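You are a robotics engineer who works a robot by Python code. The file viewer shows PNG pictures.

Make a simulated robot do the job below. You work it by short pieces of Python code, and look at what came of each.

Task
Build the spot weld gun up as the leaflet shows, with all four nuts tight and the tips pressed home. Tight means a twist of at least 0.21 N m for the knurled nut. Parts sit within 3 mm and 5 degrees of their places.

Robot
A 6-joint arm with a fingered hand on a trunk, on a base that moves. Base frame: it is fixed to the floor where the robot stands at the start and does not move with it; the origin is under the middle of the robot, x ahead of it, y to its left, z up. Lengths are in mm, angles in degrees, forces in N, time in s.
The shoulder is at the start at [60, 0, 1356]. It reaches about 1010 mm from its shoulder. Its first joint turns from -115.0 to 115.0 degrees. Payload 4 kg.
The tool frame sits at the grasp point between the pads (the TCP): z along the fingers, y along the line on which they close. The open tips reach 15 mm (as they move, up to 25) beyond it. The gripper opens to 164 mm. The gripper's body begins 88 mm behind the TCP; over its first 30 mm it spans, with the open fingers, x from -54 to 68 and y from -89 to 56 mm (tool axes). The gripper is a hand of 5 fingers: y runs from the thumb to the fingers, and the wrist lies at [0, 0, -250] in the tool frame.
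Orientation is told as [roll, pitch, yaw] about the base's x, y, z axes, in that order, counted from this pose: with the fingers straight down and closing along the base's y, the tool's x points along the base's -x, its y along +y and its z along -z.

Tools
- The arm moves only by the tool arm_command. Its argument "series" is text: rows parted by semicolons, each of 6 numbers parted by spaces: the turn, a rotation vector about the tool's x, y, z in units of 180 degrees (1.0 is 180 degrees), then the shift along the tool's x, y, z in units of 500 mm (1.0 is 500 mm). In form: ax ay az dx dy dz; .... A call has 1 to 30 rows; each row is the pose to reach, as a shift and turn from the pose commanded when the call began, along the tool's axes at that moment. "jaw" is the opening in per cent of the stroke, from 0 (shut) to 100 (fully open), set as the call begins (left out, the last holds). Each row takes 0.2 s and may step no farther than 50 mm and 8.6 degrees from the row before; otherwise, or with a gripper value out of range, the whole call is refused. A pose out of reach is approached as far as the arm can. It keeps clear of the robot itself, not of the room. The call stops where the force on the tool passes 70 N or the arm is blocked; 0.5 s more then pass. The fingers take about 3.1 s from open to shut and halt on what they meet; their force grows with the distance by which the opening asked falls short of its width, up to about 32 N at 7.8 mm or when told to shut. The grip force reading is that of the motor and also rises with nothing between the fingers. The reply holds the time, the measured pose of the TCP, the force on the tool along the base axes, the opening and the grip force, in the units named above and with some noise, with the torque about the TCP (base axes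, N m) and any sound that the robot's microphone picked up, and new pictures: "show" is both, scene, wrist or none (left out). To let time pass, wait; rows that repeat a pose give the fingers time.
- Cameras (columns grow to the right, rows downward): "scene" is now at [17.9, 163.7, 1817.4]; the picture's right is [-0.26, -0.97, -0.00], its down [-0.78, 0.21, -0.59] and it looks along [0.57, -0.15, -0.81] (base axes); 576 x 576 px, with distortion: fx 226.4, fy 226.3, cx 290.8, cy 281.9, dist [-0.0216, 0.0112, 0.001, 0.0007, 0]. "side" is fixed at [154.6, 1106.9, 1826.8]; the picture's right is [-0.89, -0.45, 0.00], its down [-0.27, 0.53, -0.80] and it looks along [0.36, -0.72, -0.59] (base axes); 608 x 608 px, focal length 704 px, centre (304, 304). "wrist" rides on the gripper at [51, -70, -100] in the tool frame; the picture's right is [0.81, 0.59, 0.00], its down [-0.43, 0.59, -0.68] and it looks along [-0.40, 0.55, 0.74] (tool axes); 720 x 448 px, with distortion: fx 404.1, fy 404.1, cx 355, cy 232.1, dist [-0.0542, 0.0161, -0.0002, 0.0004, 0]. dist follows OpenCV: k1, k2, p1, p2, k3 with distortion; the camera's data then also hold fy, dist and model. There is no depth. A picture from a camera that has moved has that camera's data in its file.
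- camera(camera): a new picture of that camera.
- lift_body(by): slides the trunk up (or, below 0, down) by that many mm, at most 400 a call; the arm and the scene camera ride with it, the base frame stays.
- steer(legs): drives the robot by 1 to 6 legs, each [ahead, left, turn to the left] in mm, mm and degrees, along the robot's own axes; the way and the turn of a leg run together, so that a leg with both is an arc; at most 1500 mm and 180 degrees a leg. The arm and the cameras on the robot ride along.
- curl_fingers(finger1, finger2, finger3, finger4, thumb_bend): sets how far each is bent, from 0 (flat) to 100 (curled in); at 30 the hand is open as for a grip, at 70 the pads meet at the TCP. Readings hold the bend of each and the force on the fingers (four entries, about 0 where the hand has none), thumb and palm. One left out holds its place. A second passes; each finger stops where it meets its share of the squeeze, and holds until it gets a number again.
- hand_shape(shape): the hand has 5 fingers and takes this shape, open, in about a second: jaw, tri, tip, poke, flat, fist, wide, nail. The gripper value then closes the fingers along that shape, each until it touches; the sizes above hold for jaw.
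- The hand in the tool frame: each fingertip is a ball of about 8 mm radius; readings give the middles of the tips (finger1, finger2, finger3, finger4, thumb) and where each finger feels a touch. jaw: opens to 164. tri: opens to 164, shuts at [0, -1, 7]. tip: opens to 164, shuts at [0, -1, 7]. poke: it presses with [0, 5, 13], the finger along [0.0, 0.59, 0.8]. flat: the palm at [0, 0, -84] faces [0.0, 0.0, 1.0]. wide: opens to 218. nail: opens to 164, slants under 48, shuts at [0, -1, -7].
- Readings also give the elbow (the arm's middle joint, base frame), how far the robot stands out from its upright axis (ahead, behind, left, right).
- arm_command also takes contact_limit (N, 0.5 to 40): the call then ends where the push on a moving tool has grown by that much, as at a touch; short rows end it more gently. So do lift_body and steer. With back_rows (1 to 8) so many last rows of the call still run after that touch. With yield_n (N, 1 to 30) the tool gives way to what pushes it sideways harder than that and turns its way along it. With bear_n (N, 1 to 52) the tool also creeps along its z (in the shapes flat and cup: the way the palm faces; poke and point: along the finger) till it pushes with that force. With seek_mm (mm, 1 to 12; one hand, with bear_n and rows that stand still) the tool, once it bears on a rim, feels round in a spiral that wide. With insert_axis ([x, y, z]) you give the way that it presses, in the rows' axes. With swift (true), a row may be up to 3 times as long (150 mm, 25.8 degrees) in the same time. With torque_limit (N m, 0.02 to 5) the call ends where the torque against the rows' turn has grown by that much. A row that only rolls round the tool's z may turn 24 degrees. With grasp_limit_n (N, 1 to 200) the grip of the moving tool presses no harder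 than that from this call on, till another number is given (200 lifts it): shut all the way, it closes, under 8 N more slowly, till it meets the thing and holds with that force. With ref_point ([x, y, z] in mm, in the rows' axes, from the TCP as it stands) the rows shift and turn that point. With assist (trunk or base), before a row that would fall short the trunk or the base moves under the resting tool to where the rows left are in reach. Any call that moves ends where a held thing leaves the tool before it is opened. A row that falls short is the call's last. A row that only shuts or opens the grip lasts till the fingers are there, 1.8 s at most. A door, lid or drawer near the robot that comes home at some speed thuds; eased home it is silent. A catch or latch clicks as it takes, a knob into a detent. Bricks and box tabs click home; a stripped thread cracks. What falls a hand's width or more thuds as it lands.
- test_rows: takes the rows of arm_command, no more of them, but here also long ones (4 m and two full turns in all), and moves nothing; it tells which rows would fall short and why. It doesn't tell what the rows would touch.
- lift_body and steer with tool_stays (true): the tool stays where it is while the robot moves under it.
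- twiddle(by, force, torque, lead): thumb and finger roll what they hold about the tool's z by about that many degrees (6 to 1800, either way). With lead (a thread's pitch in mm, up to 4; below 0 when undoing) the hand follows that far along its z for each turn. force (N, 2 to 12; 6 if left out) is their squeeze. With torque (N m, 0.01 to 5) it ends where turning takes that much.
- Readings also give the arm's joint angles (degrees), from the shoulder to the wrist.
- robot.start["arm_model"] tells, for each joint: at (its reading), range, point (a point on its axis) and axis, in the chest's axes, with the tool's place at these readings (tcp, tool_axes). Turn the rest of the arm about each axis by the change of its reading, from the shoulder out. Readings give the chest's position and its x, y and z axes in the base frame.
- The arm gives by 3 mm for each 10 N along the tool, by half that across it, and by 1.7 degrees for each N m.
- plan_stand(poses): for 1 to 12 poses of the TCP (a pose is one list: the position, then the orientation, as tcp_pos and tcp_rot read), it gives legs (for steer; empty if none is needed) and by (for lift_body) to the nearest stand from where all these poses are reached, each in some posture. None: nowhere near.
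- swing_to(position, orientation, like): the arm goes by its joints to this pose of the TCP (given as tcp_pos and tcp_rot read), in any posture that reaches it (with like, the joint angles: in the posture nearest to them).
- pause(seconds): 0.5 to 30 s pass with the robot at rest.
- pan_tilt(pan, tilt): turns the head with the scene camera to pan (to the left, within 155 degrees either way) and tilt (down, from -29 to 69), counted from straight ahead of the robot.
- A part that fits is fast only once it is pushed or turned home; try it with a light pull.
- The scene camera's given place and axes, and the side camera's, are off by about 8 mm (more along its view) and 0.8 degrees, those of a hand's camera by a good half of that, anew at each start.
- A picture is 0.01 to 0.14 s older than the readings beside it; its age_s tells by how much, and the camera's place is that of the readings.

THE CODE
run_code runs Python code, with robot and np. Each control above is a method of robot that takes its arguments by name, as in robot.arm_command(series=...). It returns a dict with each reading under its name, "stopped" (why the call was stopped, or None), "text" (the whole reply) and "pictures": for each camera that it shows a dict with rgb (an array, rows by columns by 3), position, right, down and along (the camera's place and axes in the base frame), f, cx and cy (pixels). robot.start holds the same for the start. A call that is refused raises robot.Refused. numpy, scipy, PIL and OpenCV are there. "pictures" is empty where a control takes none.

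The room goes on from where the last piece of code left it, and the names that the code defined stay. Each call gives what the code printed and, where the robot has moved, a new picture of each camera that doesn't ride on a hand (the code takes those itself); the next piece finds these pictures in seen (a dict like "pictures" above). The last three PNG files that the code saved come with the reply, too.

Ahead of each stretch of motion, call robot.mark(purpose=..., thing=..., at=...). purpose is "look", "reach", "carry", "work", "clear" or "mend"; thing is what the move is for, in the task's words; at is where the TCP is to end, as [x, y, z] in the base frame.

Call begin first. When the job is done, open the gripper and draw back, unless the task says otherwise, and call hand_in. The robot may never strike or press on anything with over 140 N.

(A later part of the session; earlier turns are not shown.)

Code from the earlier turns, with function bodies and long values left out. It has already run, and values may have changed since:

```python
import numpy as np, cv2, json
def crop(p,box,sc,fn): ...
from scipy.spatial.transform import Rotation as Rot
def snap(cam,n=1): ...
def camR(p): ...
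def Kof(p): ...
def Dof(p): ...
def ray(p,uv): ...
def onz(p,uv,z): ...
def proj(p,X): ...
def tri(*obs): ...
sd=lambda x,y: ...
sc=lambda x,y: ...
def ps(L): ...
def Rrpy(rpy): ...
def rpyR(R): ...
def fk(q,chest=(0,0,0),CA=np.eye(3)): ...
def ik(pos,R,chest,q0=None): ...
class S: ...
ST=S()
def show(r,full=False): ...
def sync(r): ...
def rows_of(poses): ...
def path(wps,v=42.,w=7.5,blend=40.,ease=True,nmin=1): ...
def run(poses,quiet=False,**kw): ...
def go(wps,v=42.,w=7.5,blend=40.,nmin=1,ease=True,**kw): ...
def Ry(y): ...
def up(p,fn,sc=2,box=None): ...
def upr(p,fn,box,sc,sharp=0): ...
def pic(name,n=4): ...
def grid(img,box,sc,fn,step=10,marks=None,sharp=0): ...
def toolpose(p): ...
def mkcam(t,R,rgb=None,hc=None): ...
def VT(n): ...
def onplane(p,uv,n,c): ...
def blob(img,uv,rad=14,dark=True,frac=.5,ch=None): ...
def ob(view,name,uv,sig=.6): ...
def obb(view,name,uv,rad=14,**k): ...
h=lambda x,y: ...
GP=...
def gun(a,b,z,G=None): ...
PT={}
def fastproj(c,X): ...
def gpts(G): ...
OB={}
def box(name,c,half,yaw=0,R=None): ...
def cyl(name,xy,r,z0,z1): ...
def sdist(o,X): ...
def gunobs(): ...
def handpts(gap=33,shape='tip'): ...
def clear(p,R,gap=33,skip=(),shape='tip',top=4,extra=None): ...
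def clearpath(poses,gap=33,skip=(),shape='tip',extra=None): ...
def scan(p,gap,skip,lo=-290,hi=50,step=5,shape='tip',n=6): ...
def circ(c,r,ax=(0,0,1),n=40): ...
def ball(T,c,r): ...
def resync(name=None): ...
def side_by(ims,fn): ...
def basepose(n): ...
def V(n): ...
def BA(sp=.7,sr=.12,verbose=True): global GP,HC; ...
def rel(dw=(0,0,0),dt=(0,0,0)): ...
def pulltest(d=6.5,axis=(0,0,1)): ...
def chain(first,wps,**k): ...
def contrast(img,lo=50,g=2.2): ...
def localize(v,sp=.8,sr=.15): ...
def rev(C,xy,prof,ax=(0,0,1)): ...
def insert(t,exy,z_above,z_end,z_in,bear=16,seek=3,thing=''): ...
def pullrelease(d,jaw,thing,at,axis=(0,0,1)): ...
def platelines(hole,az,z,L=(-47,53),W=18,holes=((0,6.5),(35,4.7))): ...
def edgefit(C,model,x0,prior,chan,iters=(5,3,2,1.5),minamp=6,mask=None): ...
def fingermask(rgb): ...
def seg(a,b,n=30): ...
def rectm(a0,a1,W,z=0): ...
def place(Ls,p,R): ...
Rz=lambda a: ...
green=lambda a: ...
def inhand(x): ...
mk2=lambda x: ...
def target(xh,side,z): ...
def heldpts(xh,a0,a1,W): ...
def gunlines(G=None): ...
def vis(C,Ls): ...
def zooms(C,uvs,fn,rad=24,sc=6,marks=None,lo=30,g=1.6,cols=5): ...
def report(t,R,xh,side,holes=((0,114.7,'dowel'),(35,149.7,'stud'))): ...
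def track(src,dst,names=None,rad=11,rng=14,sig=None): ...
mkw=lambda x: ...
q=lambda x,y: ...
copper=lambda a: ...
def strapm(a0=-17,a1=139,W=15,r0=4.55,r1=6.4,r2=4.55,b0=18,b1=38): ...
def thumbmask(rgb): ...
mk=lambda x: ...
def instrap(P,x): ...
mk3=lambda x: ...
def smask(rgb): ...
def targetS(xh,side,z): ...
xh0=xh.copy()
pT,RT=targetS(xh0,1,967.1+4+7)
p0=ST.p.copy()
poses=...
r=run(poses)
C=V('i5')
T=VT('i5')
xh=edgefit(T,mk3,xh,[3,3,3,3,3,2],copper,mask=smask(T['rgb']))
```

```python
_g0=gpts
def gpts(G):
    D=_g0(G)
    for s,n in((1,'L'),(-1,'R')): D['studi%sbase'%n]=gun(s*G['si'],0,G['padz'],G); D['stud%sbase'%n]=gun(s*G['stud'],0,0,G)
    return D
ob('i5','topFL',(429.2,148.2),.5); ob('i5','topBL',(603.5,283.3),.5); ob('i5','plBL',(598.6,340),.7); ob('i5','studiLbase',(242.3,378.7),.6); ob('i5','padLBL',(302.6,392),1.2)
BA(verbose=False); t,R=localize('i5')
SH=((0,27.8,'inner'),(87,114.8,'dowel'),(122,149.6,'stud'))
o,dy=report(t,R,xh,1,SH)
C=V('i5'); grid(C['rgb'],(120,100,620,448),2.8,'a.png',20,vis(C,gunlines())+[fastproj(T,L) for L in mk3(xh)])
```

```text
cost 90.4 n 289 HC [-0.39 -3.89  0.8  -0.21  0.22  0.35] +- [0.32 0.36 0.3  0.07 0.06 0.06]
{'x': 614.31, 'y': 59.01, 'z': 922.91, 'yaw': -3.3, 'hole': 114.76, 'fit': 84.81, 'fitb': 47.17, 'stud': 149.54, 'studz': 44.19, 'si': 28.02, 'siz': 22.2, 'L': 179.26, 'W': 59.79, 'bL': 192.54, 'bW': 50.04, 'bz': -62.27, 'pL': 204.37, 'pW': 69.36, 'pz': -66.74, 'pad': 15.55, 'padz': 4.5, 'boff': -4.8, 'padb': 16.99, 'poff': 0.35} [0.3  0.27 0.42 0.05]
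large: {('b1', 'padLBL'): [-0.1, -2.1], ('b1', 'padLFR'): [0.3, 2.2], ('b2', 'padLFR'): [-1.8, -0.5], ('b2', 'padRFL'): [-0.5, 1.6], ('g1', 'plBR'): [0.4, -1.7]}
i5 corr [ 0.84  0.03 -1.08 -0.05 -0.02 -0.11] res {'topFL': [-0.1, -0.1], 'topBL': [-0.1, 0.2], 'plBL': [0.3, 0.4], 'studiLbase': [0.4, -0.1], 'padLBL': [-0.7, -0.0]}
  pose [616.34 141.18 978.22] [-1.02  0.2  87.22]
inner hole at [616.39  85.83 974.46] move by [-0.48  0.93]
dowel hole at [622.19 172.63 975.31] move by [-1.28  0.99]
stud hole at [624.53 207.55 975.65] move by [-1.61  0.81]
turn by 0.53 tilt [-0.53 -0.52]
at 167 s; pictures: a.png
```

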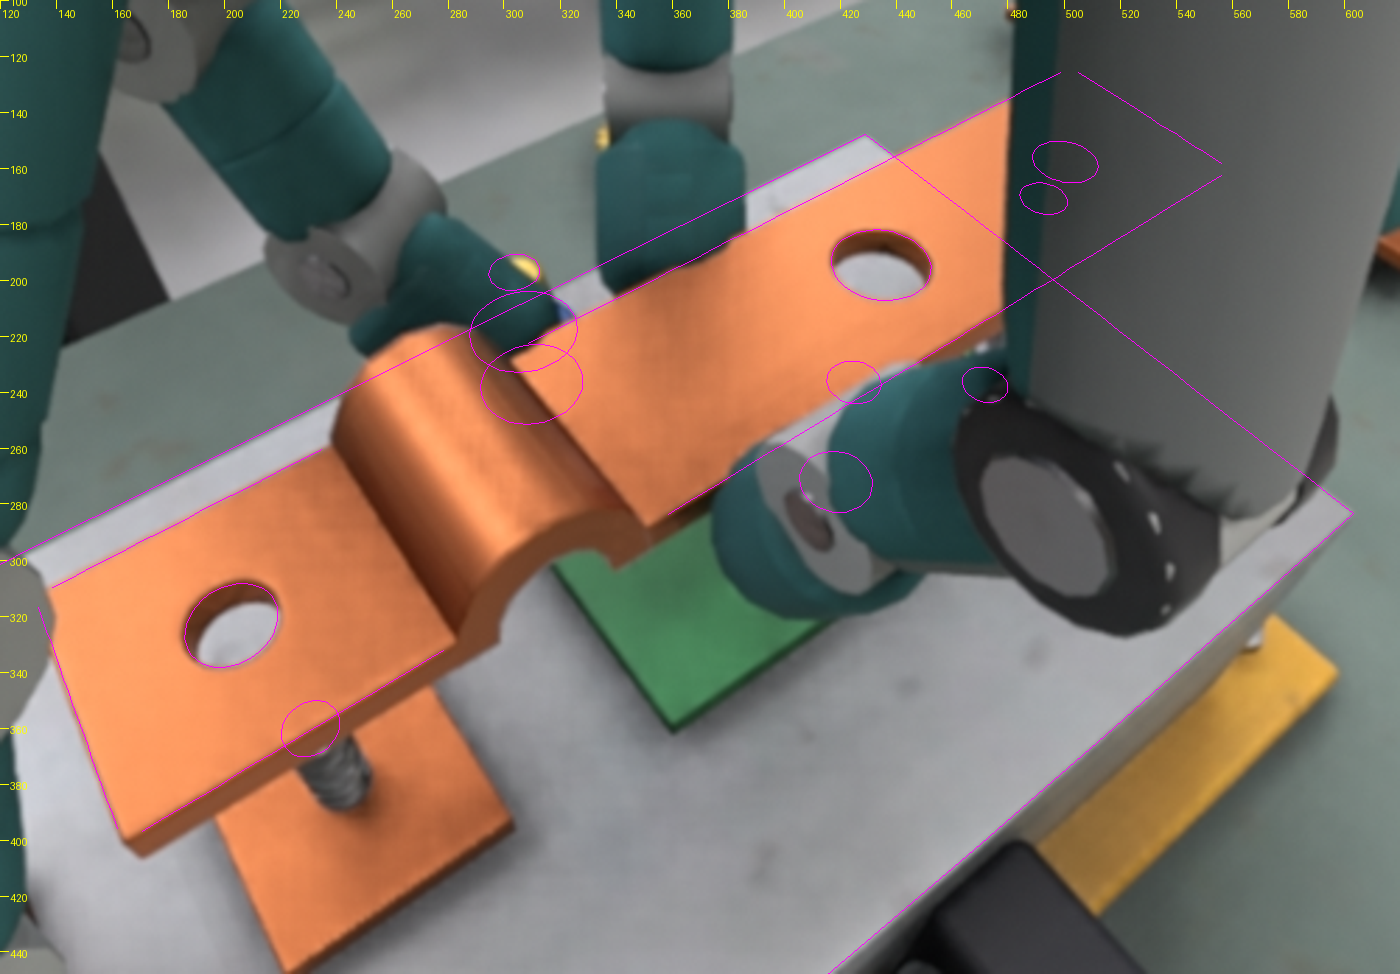

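```python
def correct(t,R,o,dy,w=None):
    ST.p=t.copy(); ST.R=R.copy(); o=np.array(o); d=(o[0]*(67/122)+o[2]*(55/122))
    return rel((d[0],d[1],0)),Rz(dy)@ST.R
b,Rn=correct(t,R,o,dy)
r=run([(b+[0,0,-z],Rn) for z in (1.5,2.8)],contact_limit=2); pic('i6')
def remeasure(src,dst,side,rad=12):
    global xh
    T=VT(dst); xh=edgefit(T,mk3,xh,[3,3,3,3,3,2],copper,mask=smask(T['rgb']))
    track(src,dst,rad=rad); t,R=localize(dst); o,dy=report(t,R,xh,side,SH); return t,R,o,dy
t,R,o,dy=remeasure('i5','i6',1)
b,Rn=correct(t,R,o,dy if abs(dy)>.25 else 0)
r=run([(b+[0,0,-z],Rn) for z in (.5,1.2,2,2.8,3.6,4.6,6,8)],contact_limit=2.5); pic('i7')
t,R,o,dy=remeasure('i6','i7',1)
p=snap('side',6); crop(p,(270,300,370,390),10,'c.png')
```

```text
t 167.6 pos [615.4, 142.6, 977.3] rot [-0.8, 0.1, 87.8] F [-0.4, 0.8, -2.0] T [0.0, -0.01, 0.0] gap 29.2 gf 20.6 ff [0.1, 11.5, 12.3, 0.0, 23.8, 0.1] | stopped: None
    {'touch': [None, [13.7, 10.5, 6.0], [-12.7, 10.9, 5.7], None, [-0.3, -19.1, 6.7]], "joints allow a turn about the tool's z of": [330.0, -10.0]}
edges 162 / 278 median|e| 0.29 x [ 54.99  -2.97   3.72  -0.32  -0.43 181.01] sd [0.06 0.17 0.25 0.19 0.2  0.15]
i6 corr [-0.39 -0.43 -0.46 -0.01 -0.04  0.04] res {'topFL': [0.3, 0.3], 'topBL': [-0.2, -0.4], 'plBL': [0.1, 0.1], 'studiLbase': [0.1, 0.2], 'padLBL': [-1.1, 0.3]}
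  pose [615.15 141.82 976.88] [-0.87  0.12 87.83]
inner hole at [616.09  86.74 973.32] move by [-0.18  0.02]
dowel hole at [620.9  173.61 973.8 ] move by [0.02 0.01]
stud hole at [622.84 208.56 974.  ] move by [ 0.08 -0.19]
turn by -0.13 tilt [-0.56 -0.29]
t 169.7 pos [614.6, 143.3, 969.3] rot [-0.9, 0.1, 87.7] F [-0.2, -1.4, -2.5] T [0.04, 0.0, -0.01] gap 28.6 gf 19.8 ff [0.0, 10.2, 11.7, 0.1, 22.0, 0.0] | stopped: None
    {'touch': [None, [13.0, 11.7, 5.3], [-13.7, 11.2, 5.9], None, [-0.2, -18.8, 7.1]], "joints allow a turn about the tool's z of": [330.0, -10.0]}
edges 168 / 278 median|e| 0.28 x [ 55.14  -2.24   5.2    0.28  -1.91 181.46] sd [0.06 0.15 0.22 0.17 0.19 0.14]
lost topFL 0.88
lost studiLbase 0.66
i7 corr [ 0.92 -0.83 -0.4  -0.02 -0.03  0.01] res {'topBL': [-0.1, -0.1], 'plBL': [0.1, 0.2], 'padLBL': [0.0, 0.9]}
  pose [615.52 142.62 969.01] [-0.87  0.15 87.73]
inner hole at [615.65  87.42 963.98] move by [ 0.26 -0.66]
dowel hole at [621.26 174.2  966.7 ] move by [-0.34 -0.58]
stud hole at [623.52 209.11 967.8 ] move by [-0.59 -0.75]
turn by 0.4 tilt [-1.22 -1.72]
at 170 s; pictures: scene, side, c.png
```

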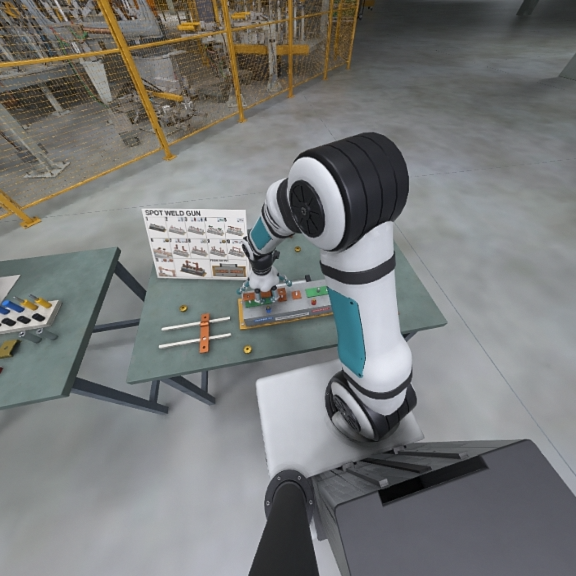

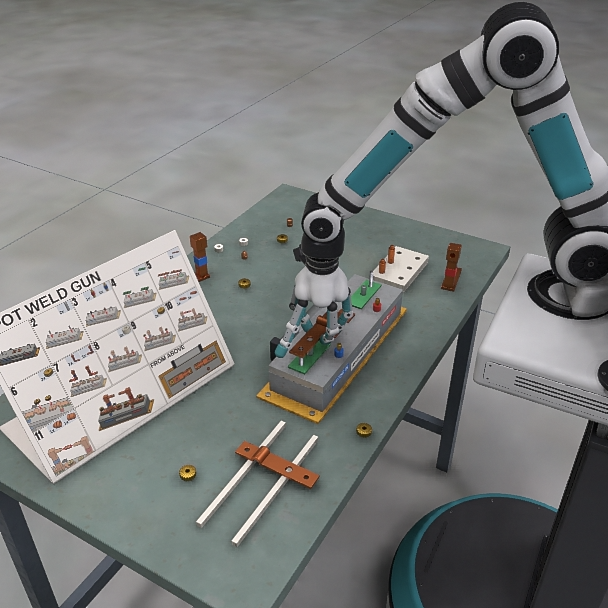

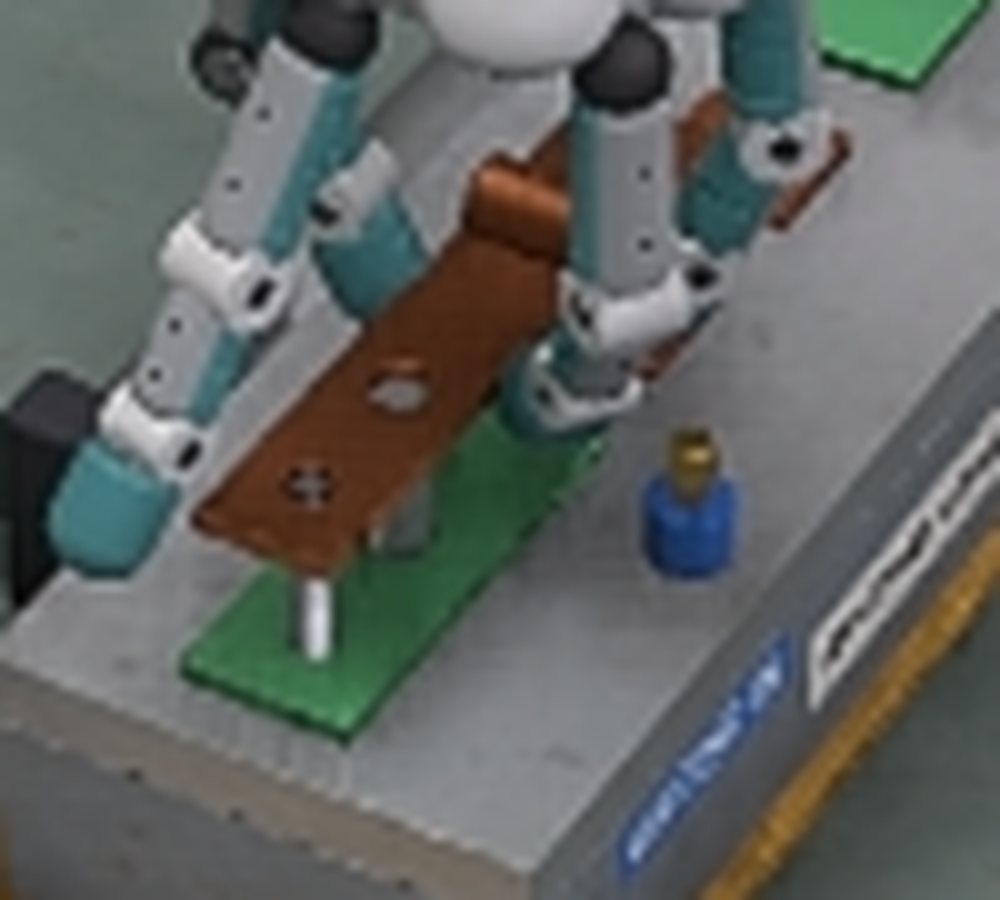

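```python
def level(R,xh,k=1.):
    n=(R@inhand(xh)[1])[:,2]; return Rot.from_rotvec(np.cross(n,[0,0,1])*k).as_matrix()
b,Rn=correct(t,R,o,dy*.6); Rn=level(R,xh,.8)@Rn
r=run([(b+[0,0,-z],Rn) for z in (1,3.5,7,10.5)],contact_limit=3); pic('i8')
t,R,o,dy=remeasure('i7','i8',1)
C=V('i8'); grid(C['rgb'],(120,100,620,448),2.8,'a.png',20,vis(C,gunlines())+[fastproj(T,L) for L in mk3(xh)])
```

```text
t 170.9 pos [614.9, 141.3, 959.1] rot [0.0, 1.4, 87.6] F [0.5, -0.7, -2.1] T [0.02, -0.03, -0.01] gap 29.1 gf 19.9 ff [0.0, 11.3, 11.4, 0.0, 23.0, 0.0] | stopped: None
    {'touch': [None, [13.6, 11.0, 5.6], [-13.2, 11.2, 6.3], None, [0.2, -19.2, 7.0]], "joints allow a turn about the tool's z of": [330.0, -10.0]}
edges 156 / 278 median|e| 0.28 x [ 54.64  -2.33   2.95   0.06   0.27 181.54] sd [0.05 0.16 0.23 0.18 0.19 0.14]
i8 corr [ 0.03 -0.78 -0.05  0.01 -0.    0.07] res {'topBL': [-0.0, -0.1], 'plBL': [-0.1, 0.0], 'padLBL': [-0.2, 1.0]}
  pose [614.94 140.97 959.11] [ 0.01  1.39 87.73]
inner hole at [615.1   86.23 957.48] move by [0.81 0.54]
dowel hole at [620.88 173.   954.96] move by [0.03 0.62]
stud hole at [623.21 207.91 953.95] move by [-0.29  0.46]
turn by 0.51 tilt [0.01 1.66]
at 171 s; pictures: scene, side, a.png
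```

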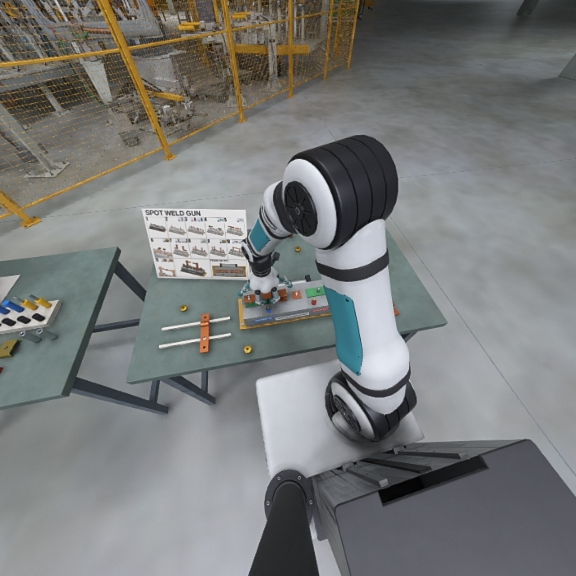

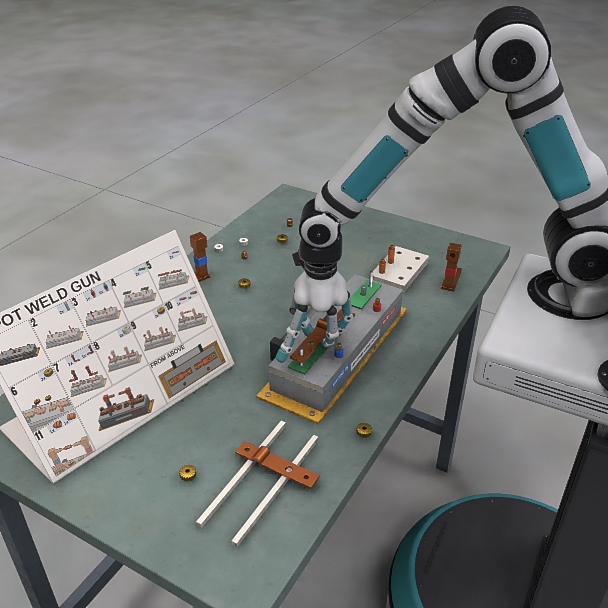

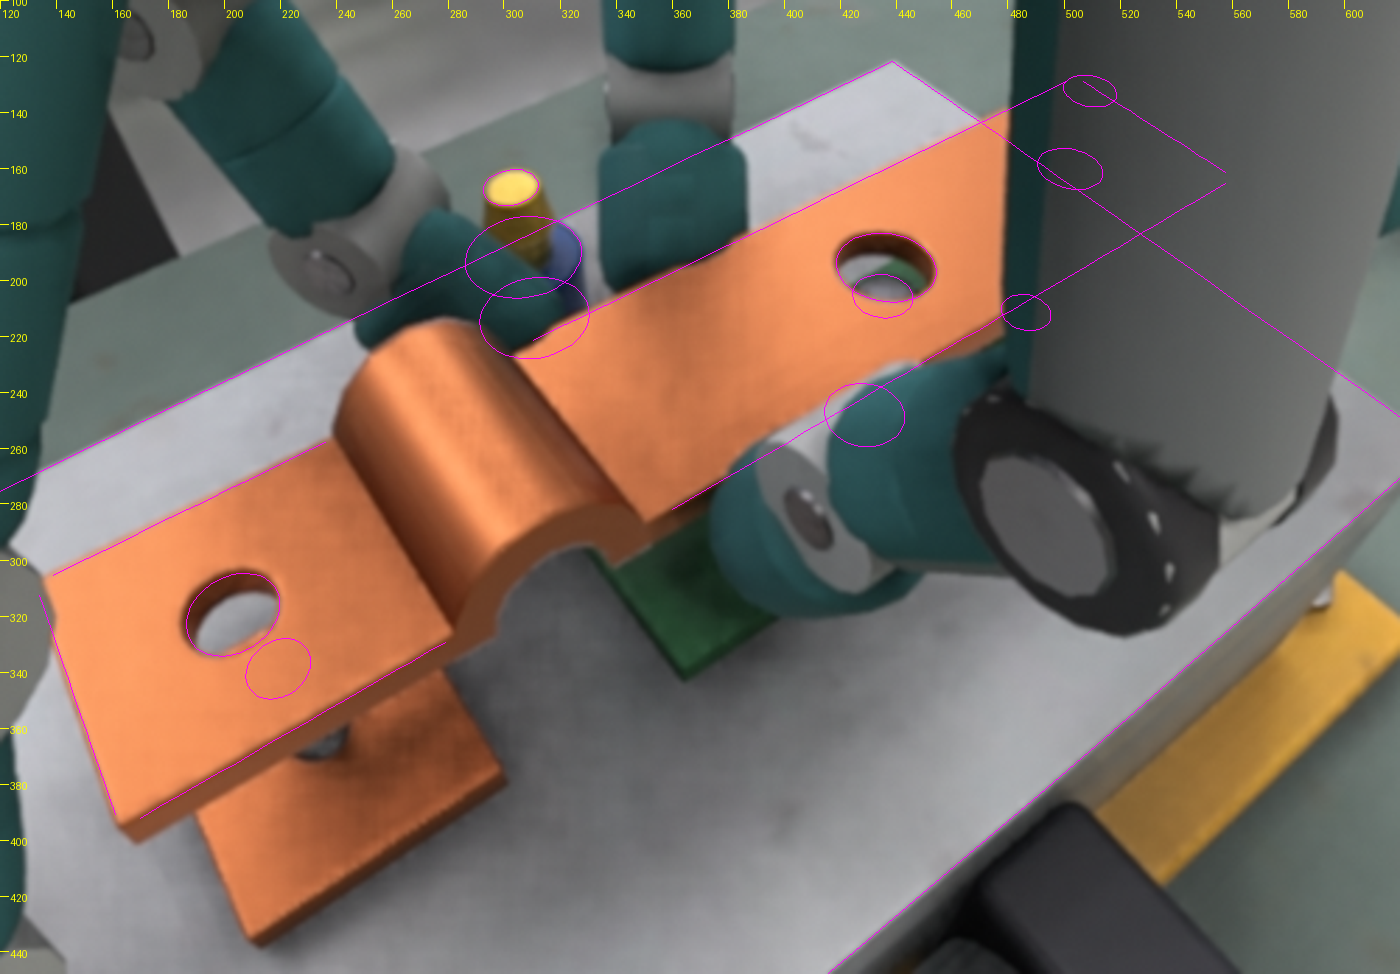

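```python
b,Rn=correct(t,R,o,dy*.8); Rn=level(R,xh,.85)@Rn
r=run([(b+[0,0,-z],Rn) for z in (.5,1.5,2.7,4,5.2,6.4,7.6,8.8,10,12)],contact_limit=3); pic('i9')
t,R,o,dy=remeasure('i8','i9',1)
C=V('i9'); grid(C['rgb'],(120,100,620,448),2.8,'a.png',20)
```

```text
t 173.2 pos [616.0, 142.4, 946.4] rot [-0.1, -0.1, 88.2] F [0.0, 0.3, -2.2] T [-0.01, 0.03, -0.02] gap 29.2 gf 20.2 ff [0.0, 10.6, 12.2, 0.1, 22.9, 0.1] | stopped: None
    {'touch': [None, [13.1, 10.1, 5.7], [-13.1, 10.7, 6.1], None, [-0.3, -19.0, 6.9]], "joints allow a turn about the tool's z of": [330.0, -10.0]}
edges 151 / 278 median|e| 0.28 x [ 54.86  -2.21   3.84  -0.05  -0.72 181.71] sd [0.05 0.16 0.23 0.17 0.2  0.14]
lost padLBL 0.88
i9 corr [-0.45  0.11  0.22  0.   -0.    0.03] res {'topBL': [-0.0, -0.1], 'plBL': [-0.0, 0.1]}
  pose [615.73 142.09 946.69] [-0.16 -0.07 88.25]
inner hole at [616.27  87.19 942.8 ] move by [-0.36 -0.42]
dowel hole at [621.52 174.02 944.  ] move by [-0.6 -0.4]
stud hole at [623.63 208.95 944.49] move by [-0.71 -0.59]
turn by 0.16 tilt [-0.14 -0.79]
at 173 s; pictures: scene, side, a.png
```

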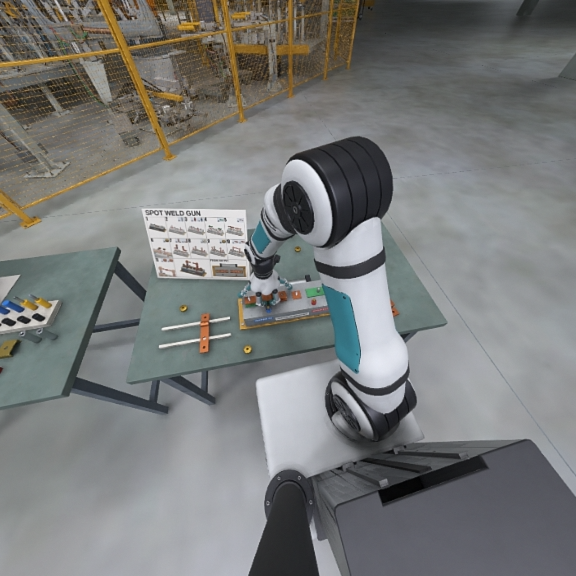

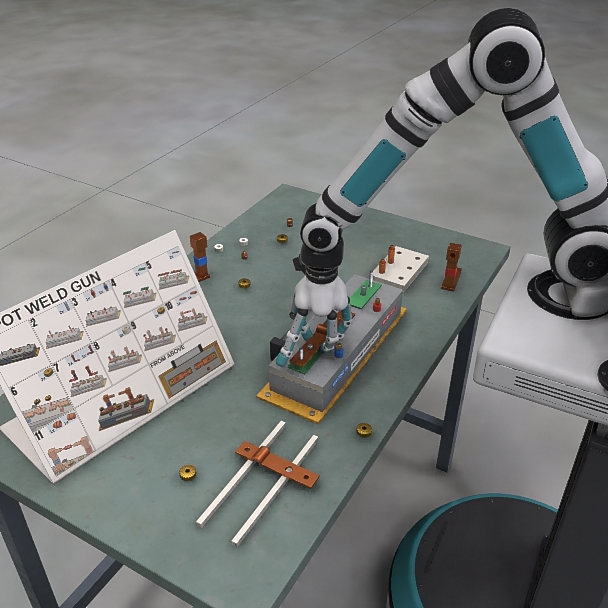

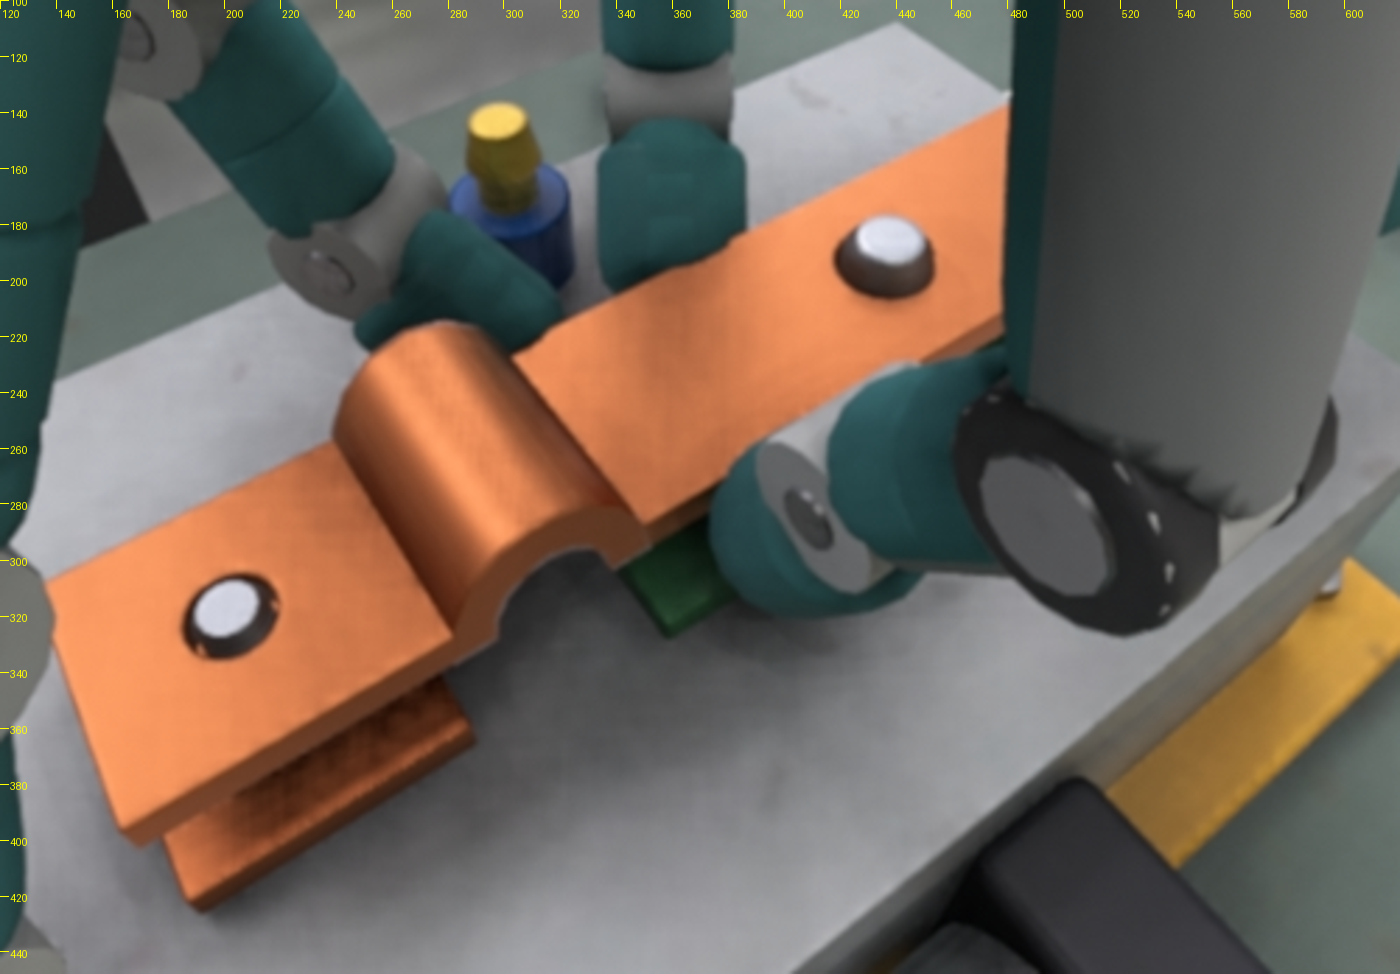

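```python
b,Rn=correct(t,R,np.array(o)*.6,0)
r=run([(b+[0,0,-z],Rn) for z in (1.5,3.5,5,6.5,8)],contact_limit=4)
robot.mark(purpose='clear',thing='copper strap',at=[616,142,1005])
r=run([(ST.p,ST.R)],jaw=26); pic('i10'); print(r['fingertips'])
T=VT('i10'); x_=edgefit(T,mk3,[55,-2.5,9,0,0,181.5],[3,3,3,3,3,2],copper,iters=(12,8,5,3,2),mask=smask(T['rgb']))
t,R=basepose('i10'); print('strap top',t+R@x_[:3],np.degrees((R@inhand(x_)[1])[:2,2]))
grid(T['rgb'],(120,100,620,448),2.8,'a.png',20,[fastproj(T,L) for L in mk3(x_)])
```

```text
t 174.4 pos [615.5, 141.6, 943.8] rot [-0.2, -0.1, 88.1] F [0.5, 0.0, -2.1] T [0.01, 0.01, -0.08] gap 29.3 gf 20.5 ff [0.0, 11.1, 11.3, 0.0, 23.5, 0.1] | stopped: stopped in row 3: the force on the tool changed by as much as was asked; the commanded pose now lies on the row's line, as far along as the tool got
    {'touch': [None, [13.4, 11.3, 5.8], [-12.9, 11.3, 5.9], None, [-0.4, -19.2, 6.5]], "joints allow a turn about the tool's z of": [330.0, -10.0], 'stopped in row 3': "the force on the tool changed by as much as was asked; the commanded pose now lies on the row's line, as far along as the tool got"}
t 175.9 pos [614.5, 141.5, 944.0] rot [-0.1, -0.1, 88.2] F [0.6, -0.1, 0.5] T [-0.03, 0.01, 0.01] gap 44.0 gf 0.1 ff [0.0, 0.0, 0.0, 0.0, 0.1, 0.1] | stopped: None
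    {'mean force': [0.3, 0.01, -0.4], "joints allow a turn about the tool's z of": [330.0, -10.0]}
[[110.4, -35.5, -7.3], [17.2, 24.1, 6.0], [-17.6, 23.1, 6.1], [-106.8, -34.9, -4.7], [0.0, -28.3, 5.9]]
edges 172 / 278 median|e| 0.21 x [ 54.88  -2.81  11.96  -0.25  -0.37 181.73] sd [0.05 0.13 0.2  0.17 0.14 0.09]
strap top [615.01  86.71 932.42] [ 0.09 -0.45]
at 176 s; pictures: scene, side, a.png
```

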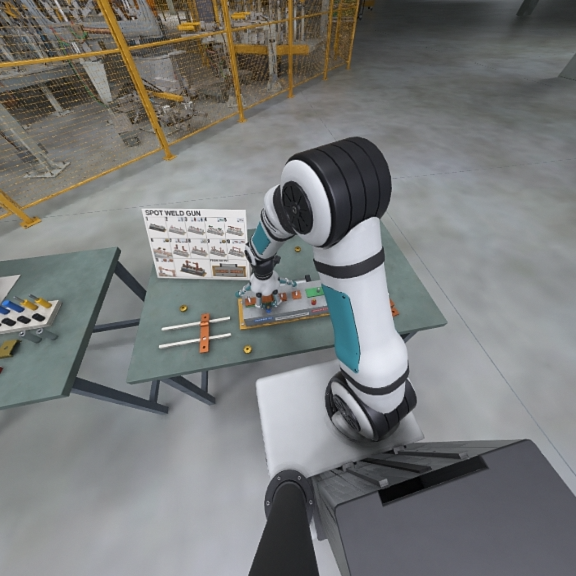

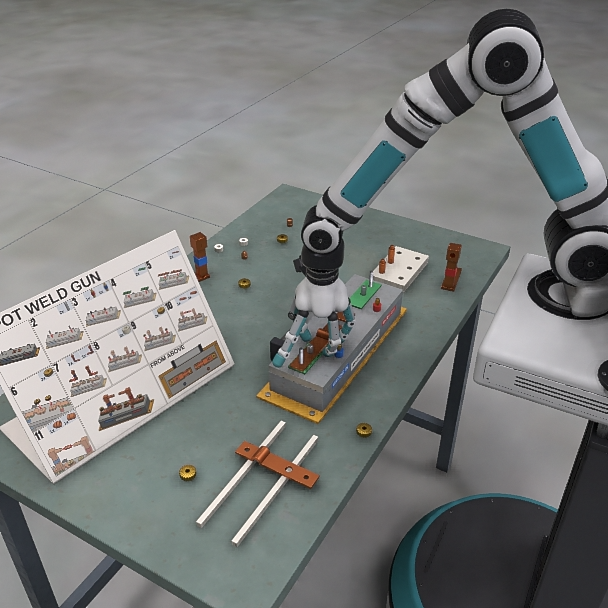

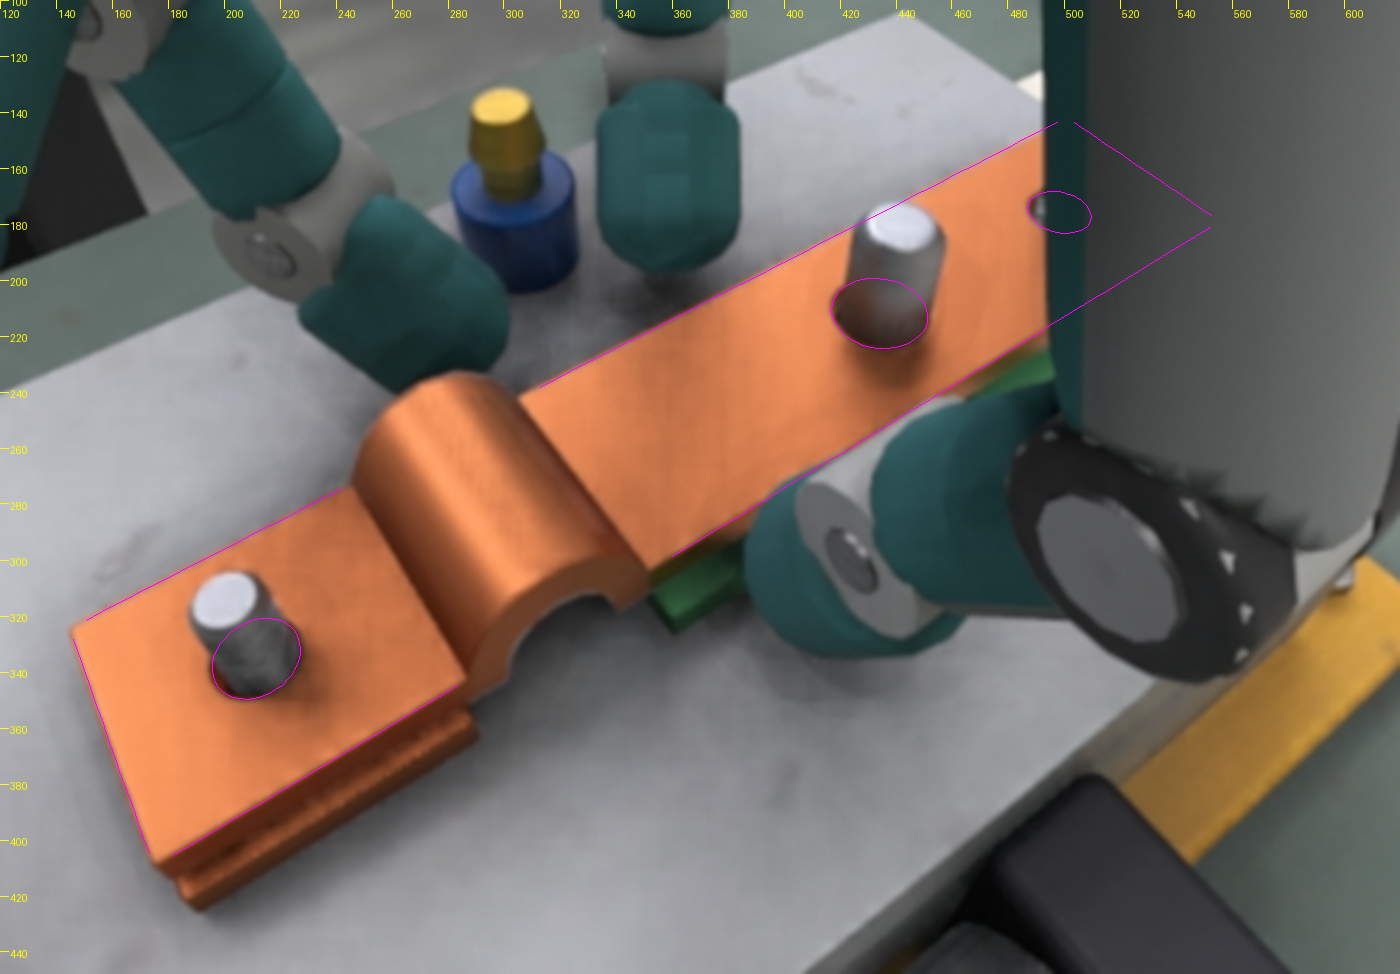

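```python
ob('i10','topFL',(120+901/2.8,100+12/2.8),.7); track('i9','i10',rad=12); ob('i10','studiL',(120+224/2.8,100+600/2.8),.5); ob('i10','padLBR',(120+199/2.8,100+900/2.8),1.5)
t,R=localize('i10'); print('strap top',t+R@x_[:3],np.degrees((R@inhand(x_)[1])[:2,2]))
box('strapL',gun(90,0,6),(15,78,2),GP['yaw']); box('bumpL',gun(57,0,12),(15,11.5,6),GP['yaw'])
ST.p=t.copy(); ST.R=R.copy()
Rg=Ry(-3.4); g=PT['s2a']+54*Rg[:,0]+3.2*Rg[:,1]; g[2]=895
robot.mark(purpose='reach',thing='second copper strap',at=[g[0],g[1],869])
poses=chain(path([(rel((0,0,28)),ST.R)],v=18,ease=False),[(rel((0,0,62)),Ry(84)),(g+[5,-30,100],Ry(8)),(g+[0,0,40],Rg),(g,Rg)],blend=60)
print(len(poses),clearpath(poses,44))
r=run(poses); print(r['fingertips']); pic('j1')
T=VT('j1'); xh=edgefit(T,mk3,[-54,-3.2,29,0,0,0],[3,3,3,.5,.5,2],copper,iters=(10,8,5,3,2),mask=smask(T['rgb']))
grid(T['rgb'],(0,0,720,448),2,'a.png',50,[fastproj(T,L) for L in mk3(xh)])
```

```text
i10 corr [ 0.59 -0.06 -0.   -0.08  0.   -0.08] res {'topFL': [0.1, 0.2], 'topBL': [0.1, 0.1], 'plBL': [-0.2, -0.1], 'studiL': [0.2, -0.1], 'padLBR': [-3.8, 0.4]}
  pose [614.4  141.57 944.45] [-0.15  0.   88.2 ]
strap top [615.52  86.63 932.5 ] [ 0.09 -0.37]
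17 [(4.9, 'bumpL', 'f2', 0), (5.4, 'fitBg', 'f3', 0), (5.9, 'plateL', 'th', 0), (6.0, 'strapL', 'th', 0), (7.0, 'fitBg2', 'f3', 0)]
t 179.8 pos [580.6, 400.9, 894.4] rot [0.1, 0.1, -3.3] F [0.3, 0.1, 0.0] T [0.03, 0.03, 0.01] gap 44.1 gf 0.0 ff [0.0, 0.0, 0.0, 0.1, 0.1, 0.1] | stopped: None
    {"joints allow a turn about the tool's z of": [210.0, -130.0]}
[[113.7, -36.5, -11.1], [17.2, 24.1, 6.0], [-17.6, 23.1, 6.1], [-112.6, -35.9, -11.6], [0.0, -28.3, 5.9]]
edges 235 / 278 median|e| 0.2 x [-55.93  -5.11  27.52  -0.25  -0.33   0.21] sd [0.03 0.06 0.08 0.17 0.07 0.05]
at 180 s; pictures: scene, side, a.png
```

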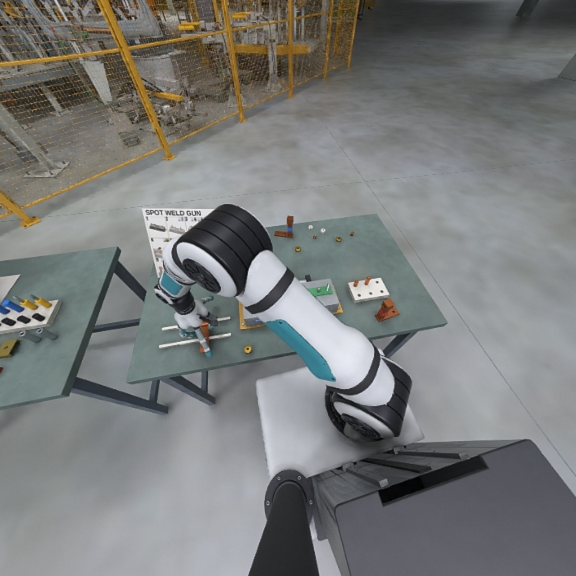

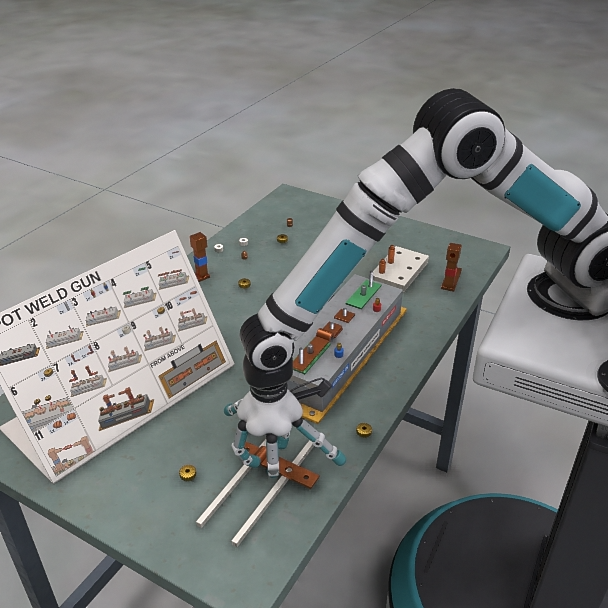

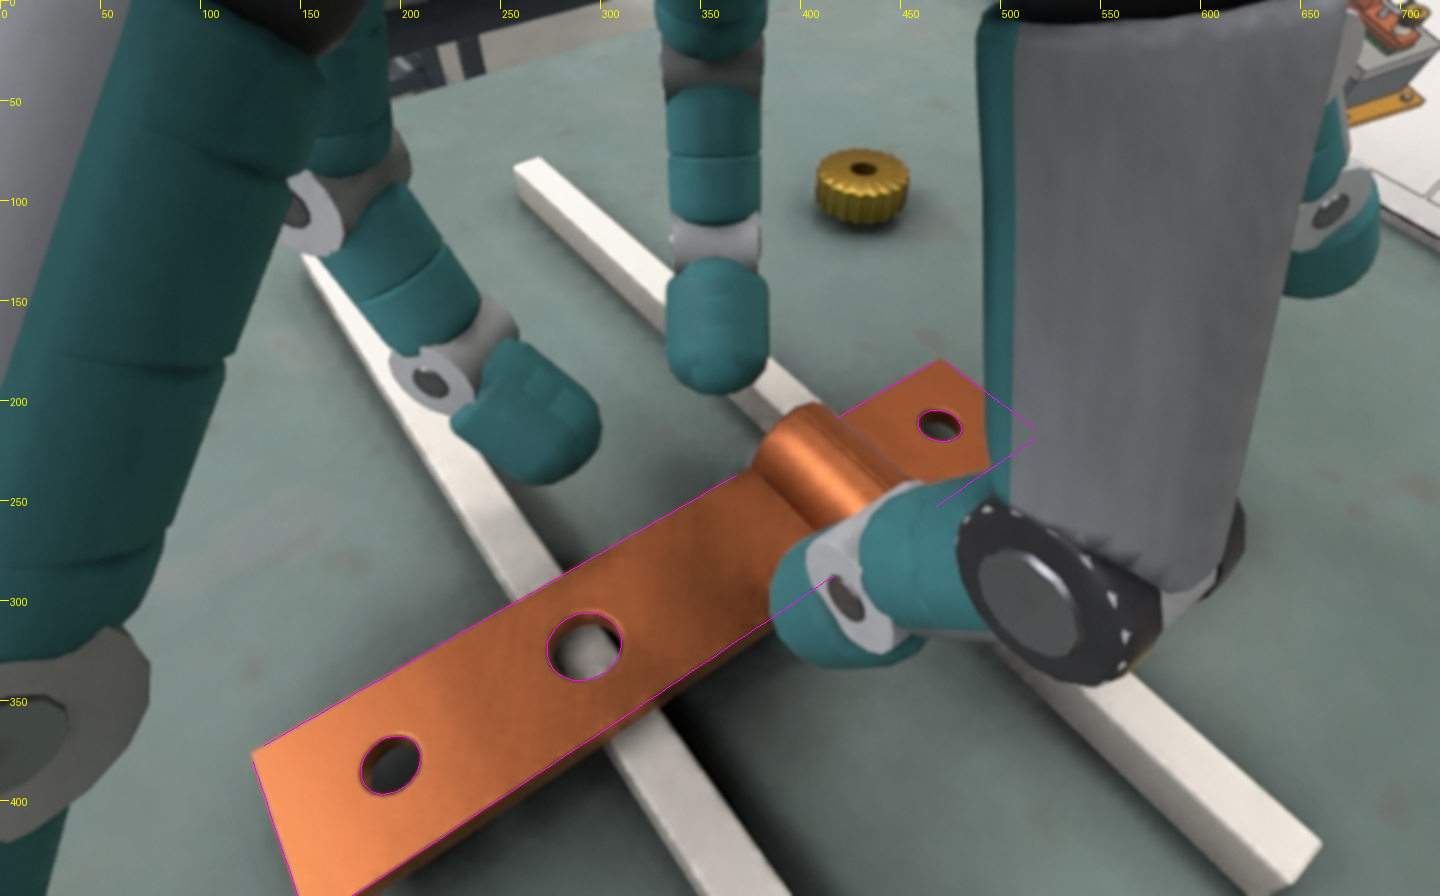

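```python
ob('j1','nutB',h(864,168),.6); obb('j1','s2a',h(939,425),16)
t,R=basepose('j1'); ST.p=t.copy(); ST.R=R.copy()
Rg=Ry(rpyR(R)[2]-xh[5]); g=t+R@xh[:3]+54.3*Rg[:,0]+2.8*Rg[:,1]; g[2]=(t+R@xh[:3])[2]+3.4
r=go([(g+[0,0,14],Rg),(g,Rg)],v=12,blend=12,contact_limit=3); pic('j2')
T=VT('j2'); xh=edgefit(T,mk3,[-54.3,-2.8,3.4,0,0,0],[3,3,3,.5,.5,2],copper,iters=(8,5,3,2),mask=smask(T['rgb']))
if abs(xh[2]-3.3)>1.2: r=run([(rel((0,0,3.3-xh[2])),ST.R)]*2,contact_limit=3)
r=run([(ST.p,ST.R)],jaw=0,grasp_limit_n=20); print(r['fingertips'])
robot.mark(purpose='carry',thing='second copper strap',at=gun(-82,0,12).tolist())
p0=ST.p.copy()
r=run([(p0+[0,0,z],ST.R) for z in (5,13,23,33)]); print(r['fingertips']); pic('j3')
T=VT('j3'); xh=edgefit(T,mk3,[xh[0],-2.3,3.3,0,0,0],[3,3,3,3,3,2],copper,iters=(8,5,3,2),mask=smask(T['rgb']))
grid(T['rgb'],(60,100,520,448),3,'a.png',20,[fastproj(T,L) for L in mk3(xh)])
```

```text
j1 s2a [469.56 212.58] [14.9 22.4] [0.06 0.08]
t 181.3 pos [582.4, 398.7, 870.1] rot [0.1, 0.1, -3.2] F [-0.1, 0.5, 1.1] T [0.04, 0.01, 0.02] gap 44.1 gf 0.0 ff [0.1, 0.1, 0.0, 0.1, 0.1, 0.0] | stopped: None
    {"joints allow a turn about the tool's z of": [210.0, -130.0]}
edges 239 / 278 median|e| 0.2 x [-53.91  -2.46   4.11  -0.11  -0.25   0.31] sd [0.03 0.06 0.06 0.13 0.06 0.04]
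t 182.4 pos [582.8, 398.6, 869.9] rot [0.1, 0.1, -3.2] F [1.1, -0.7, -0.3] T [-0.01, 0.02, -0.01] gap 30.5 gf 19.5 ff [0.0, 3.2, 3.6, 0.1, 7.1, 0.0] | stopped: None
    {'mean force': [0.32, -0.19, 0.06], 'touch': [None, [13.9, 12.8, 6.2], [-13.2, 12.4, 5.6], None, [0.5, -16.4, 7.4]], "joints allow a turn about the tool's z of": [210.0, -130.0]}
[[111.6, -36.3, -9.8], [14.3, 20.0, 6.0], [-12.4, 20.1, 6.0], [-112.4, -36.2, -9.5], [0.5, -21.3, 6.9]]
t 183.7 pos [583.8, 398.7, 904.7] rot [0.2, 0.0, -3.2] F [-0.4, 0.5, -2.5] T [0.01, 0.01, 0.0] gap 30.8 gf 20.3 ff [0.0, 10.1, 11.2, 0.0, 21.2, 0.0] | stopped: None
    {'touch': [None, [11.4, 13.0, 4.4], [-10.5, 12.7, 5.3], None, [-0.4, -16.9, 5.7]], "joints allow a turn about the tool's z of": [210.0, -130.0]}
[[90.2, -29.5, 6.0], [11.3, 19.3, 4.8], [-10.3, 19.0, 5.1], [-92.7, -30.0, 4.7], [-0.4, -21.6, 6.2]]
edges 174 / 278 median|e| 0.2 x [-53.48  -2.04   2.66  -0.26  -0.32   0.14] sd [0.04 0.09 0.09 0.18 0.11 0.09]
at 184 s; pictures: scene, side, a.png
```

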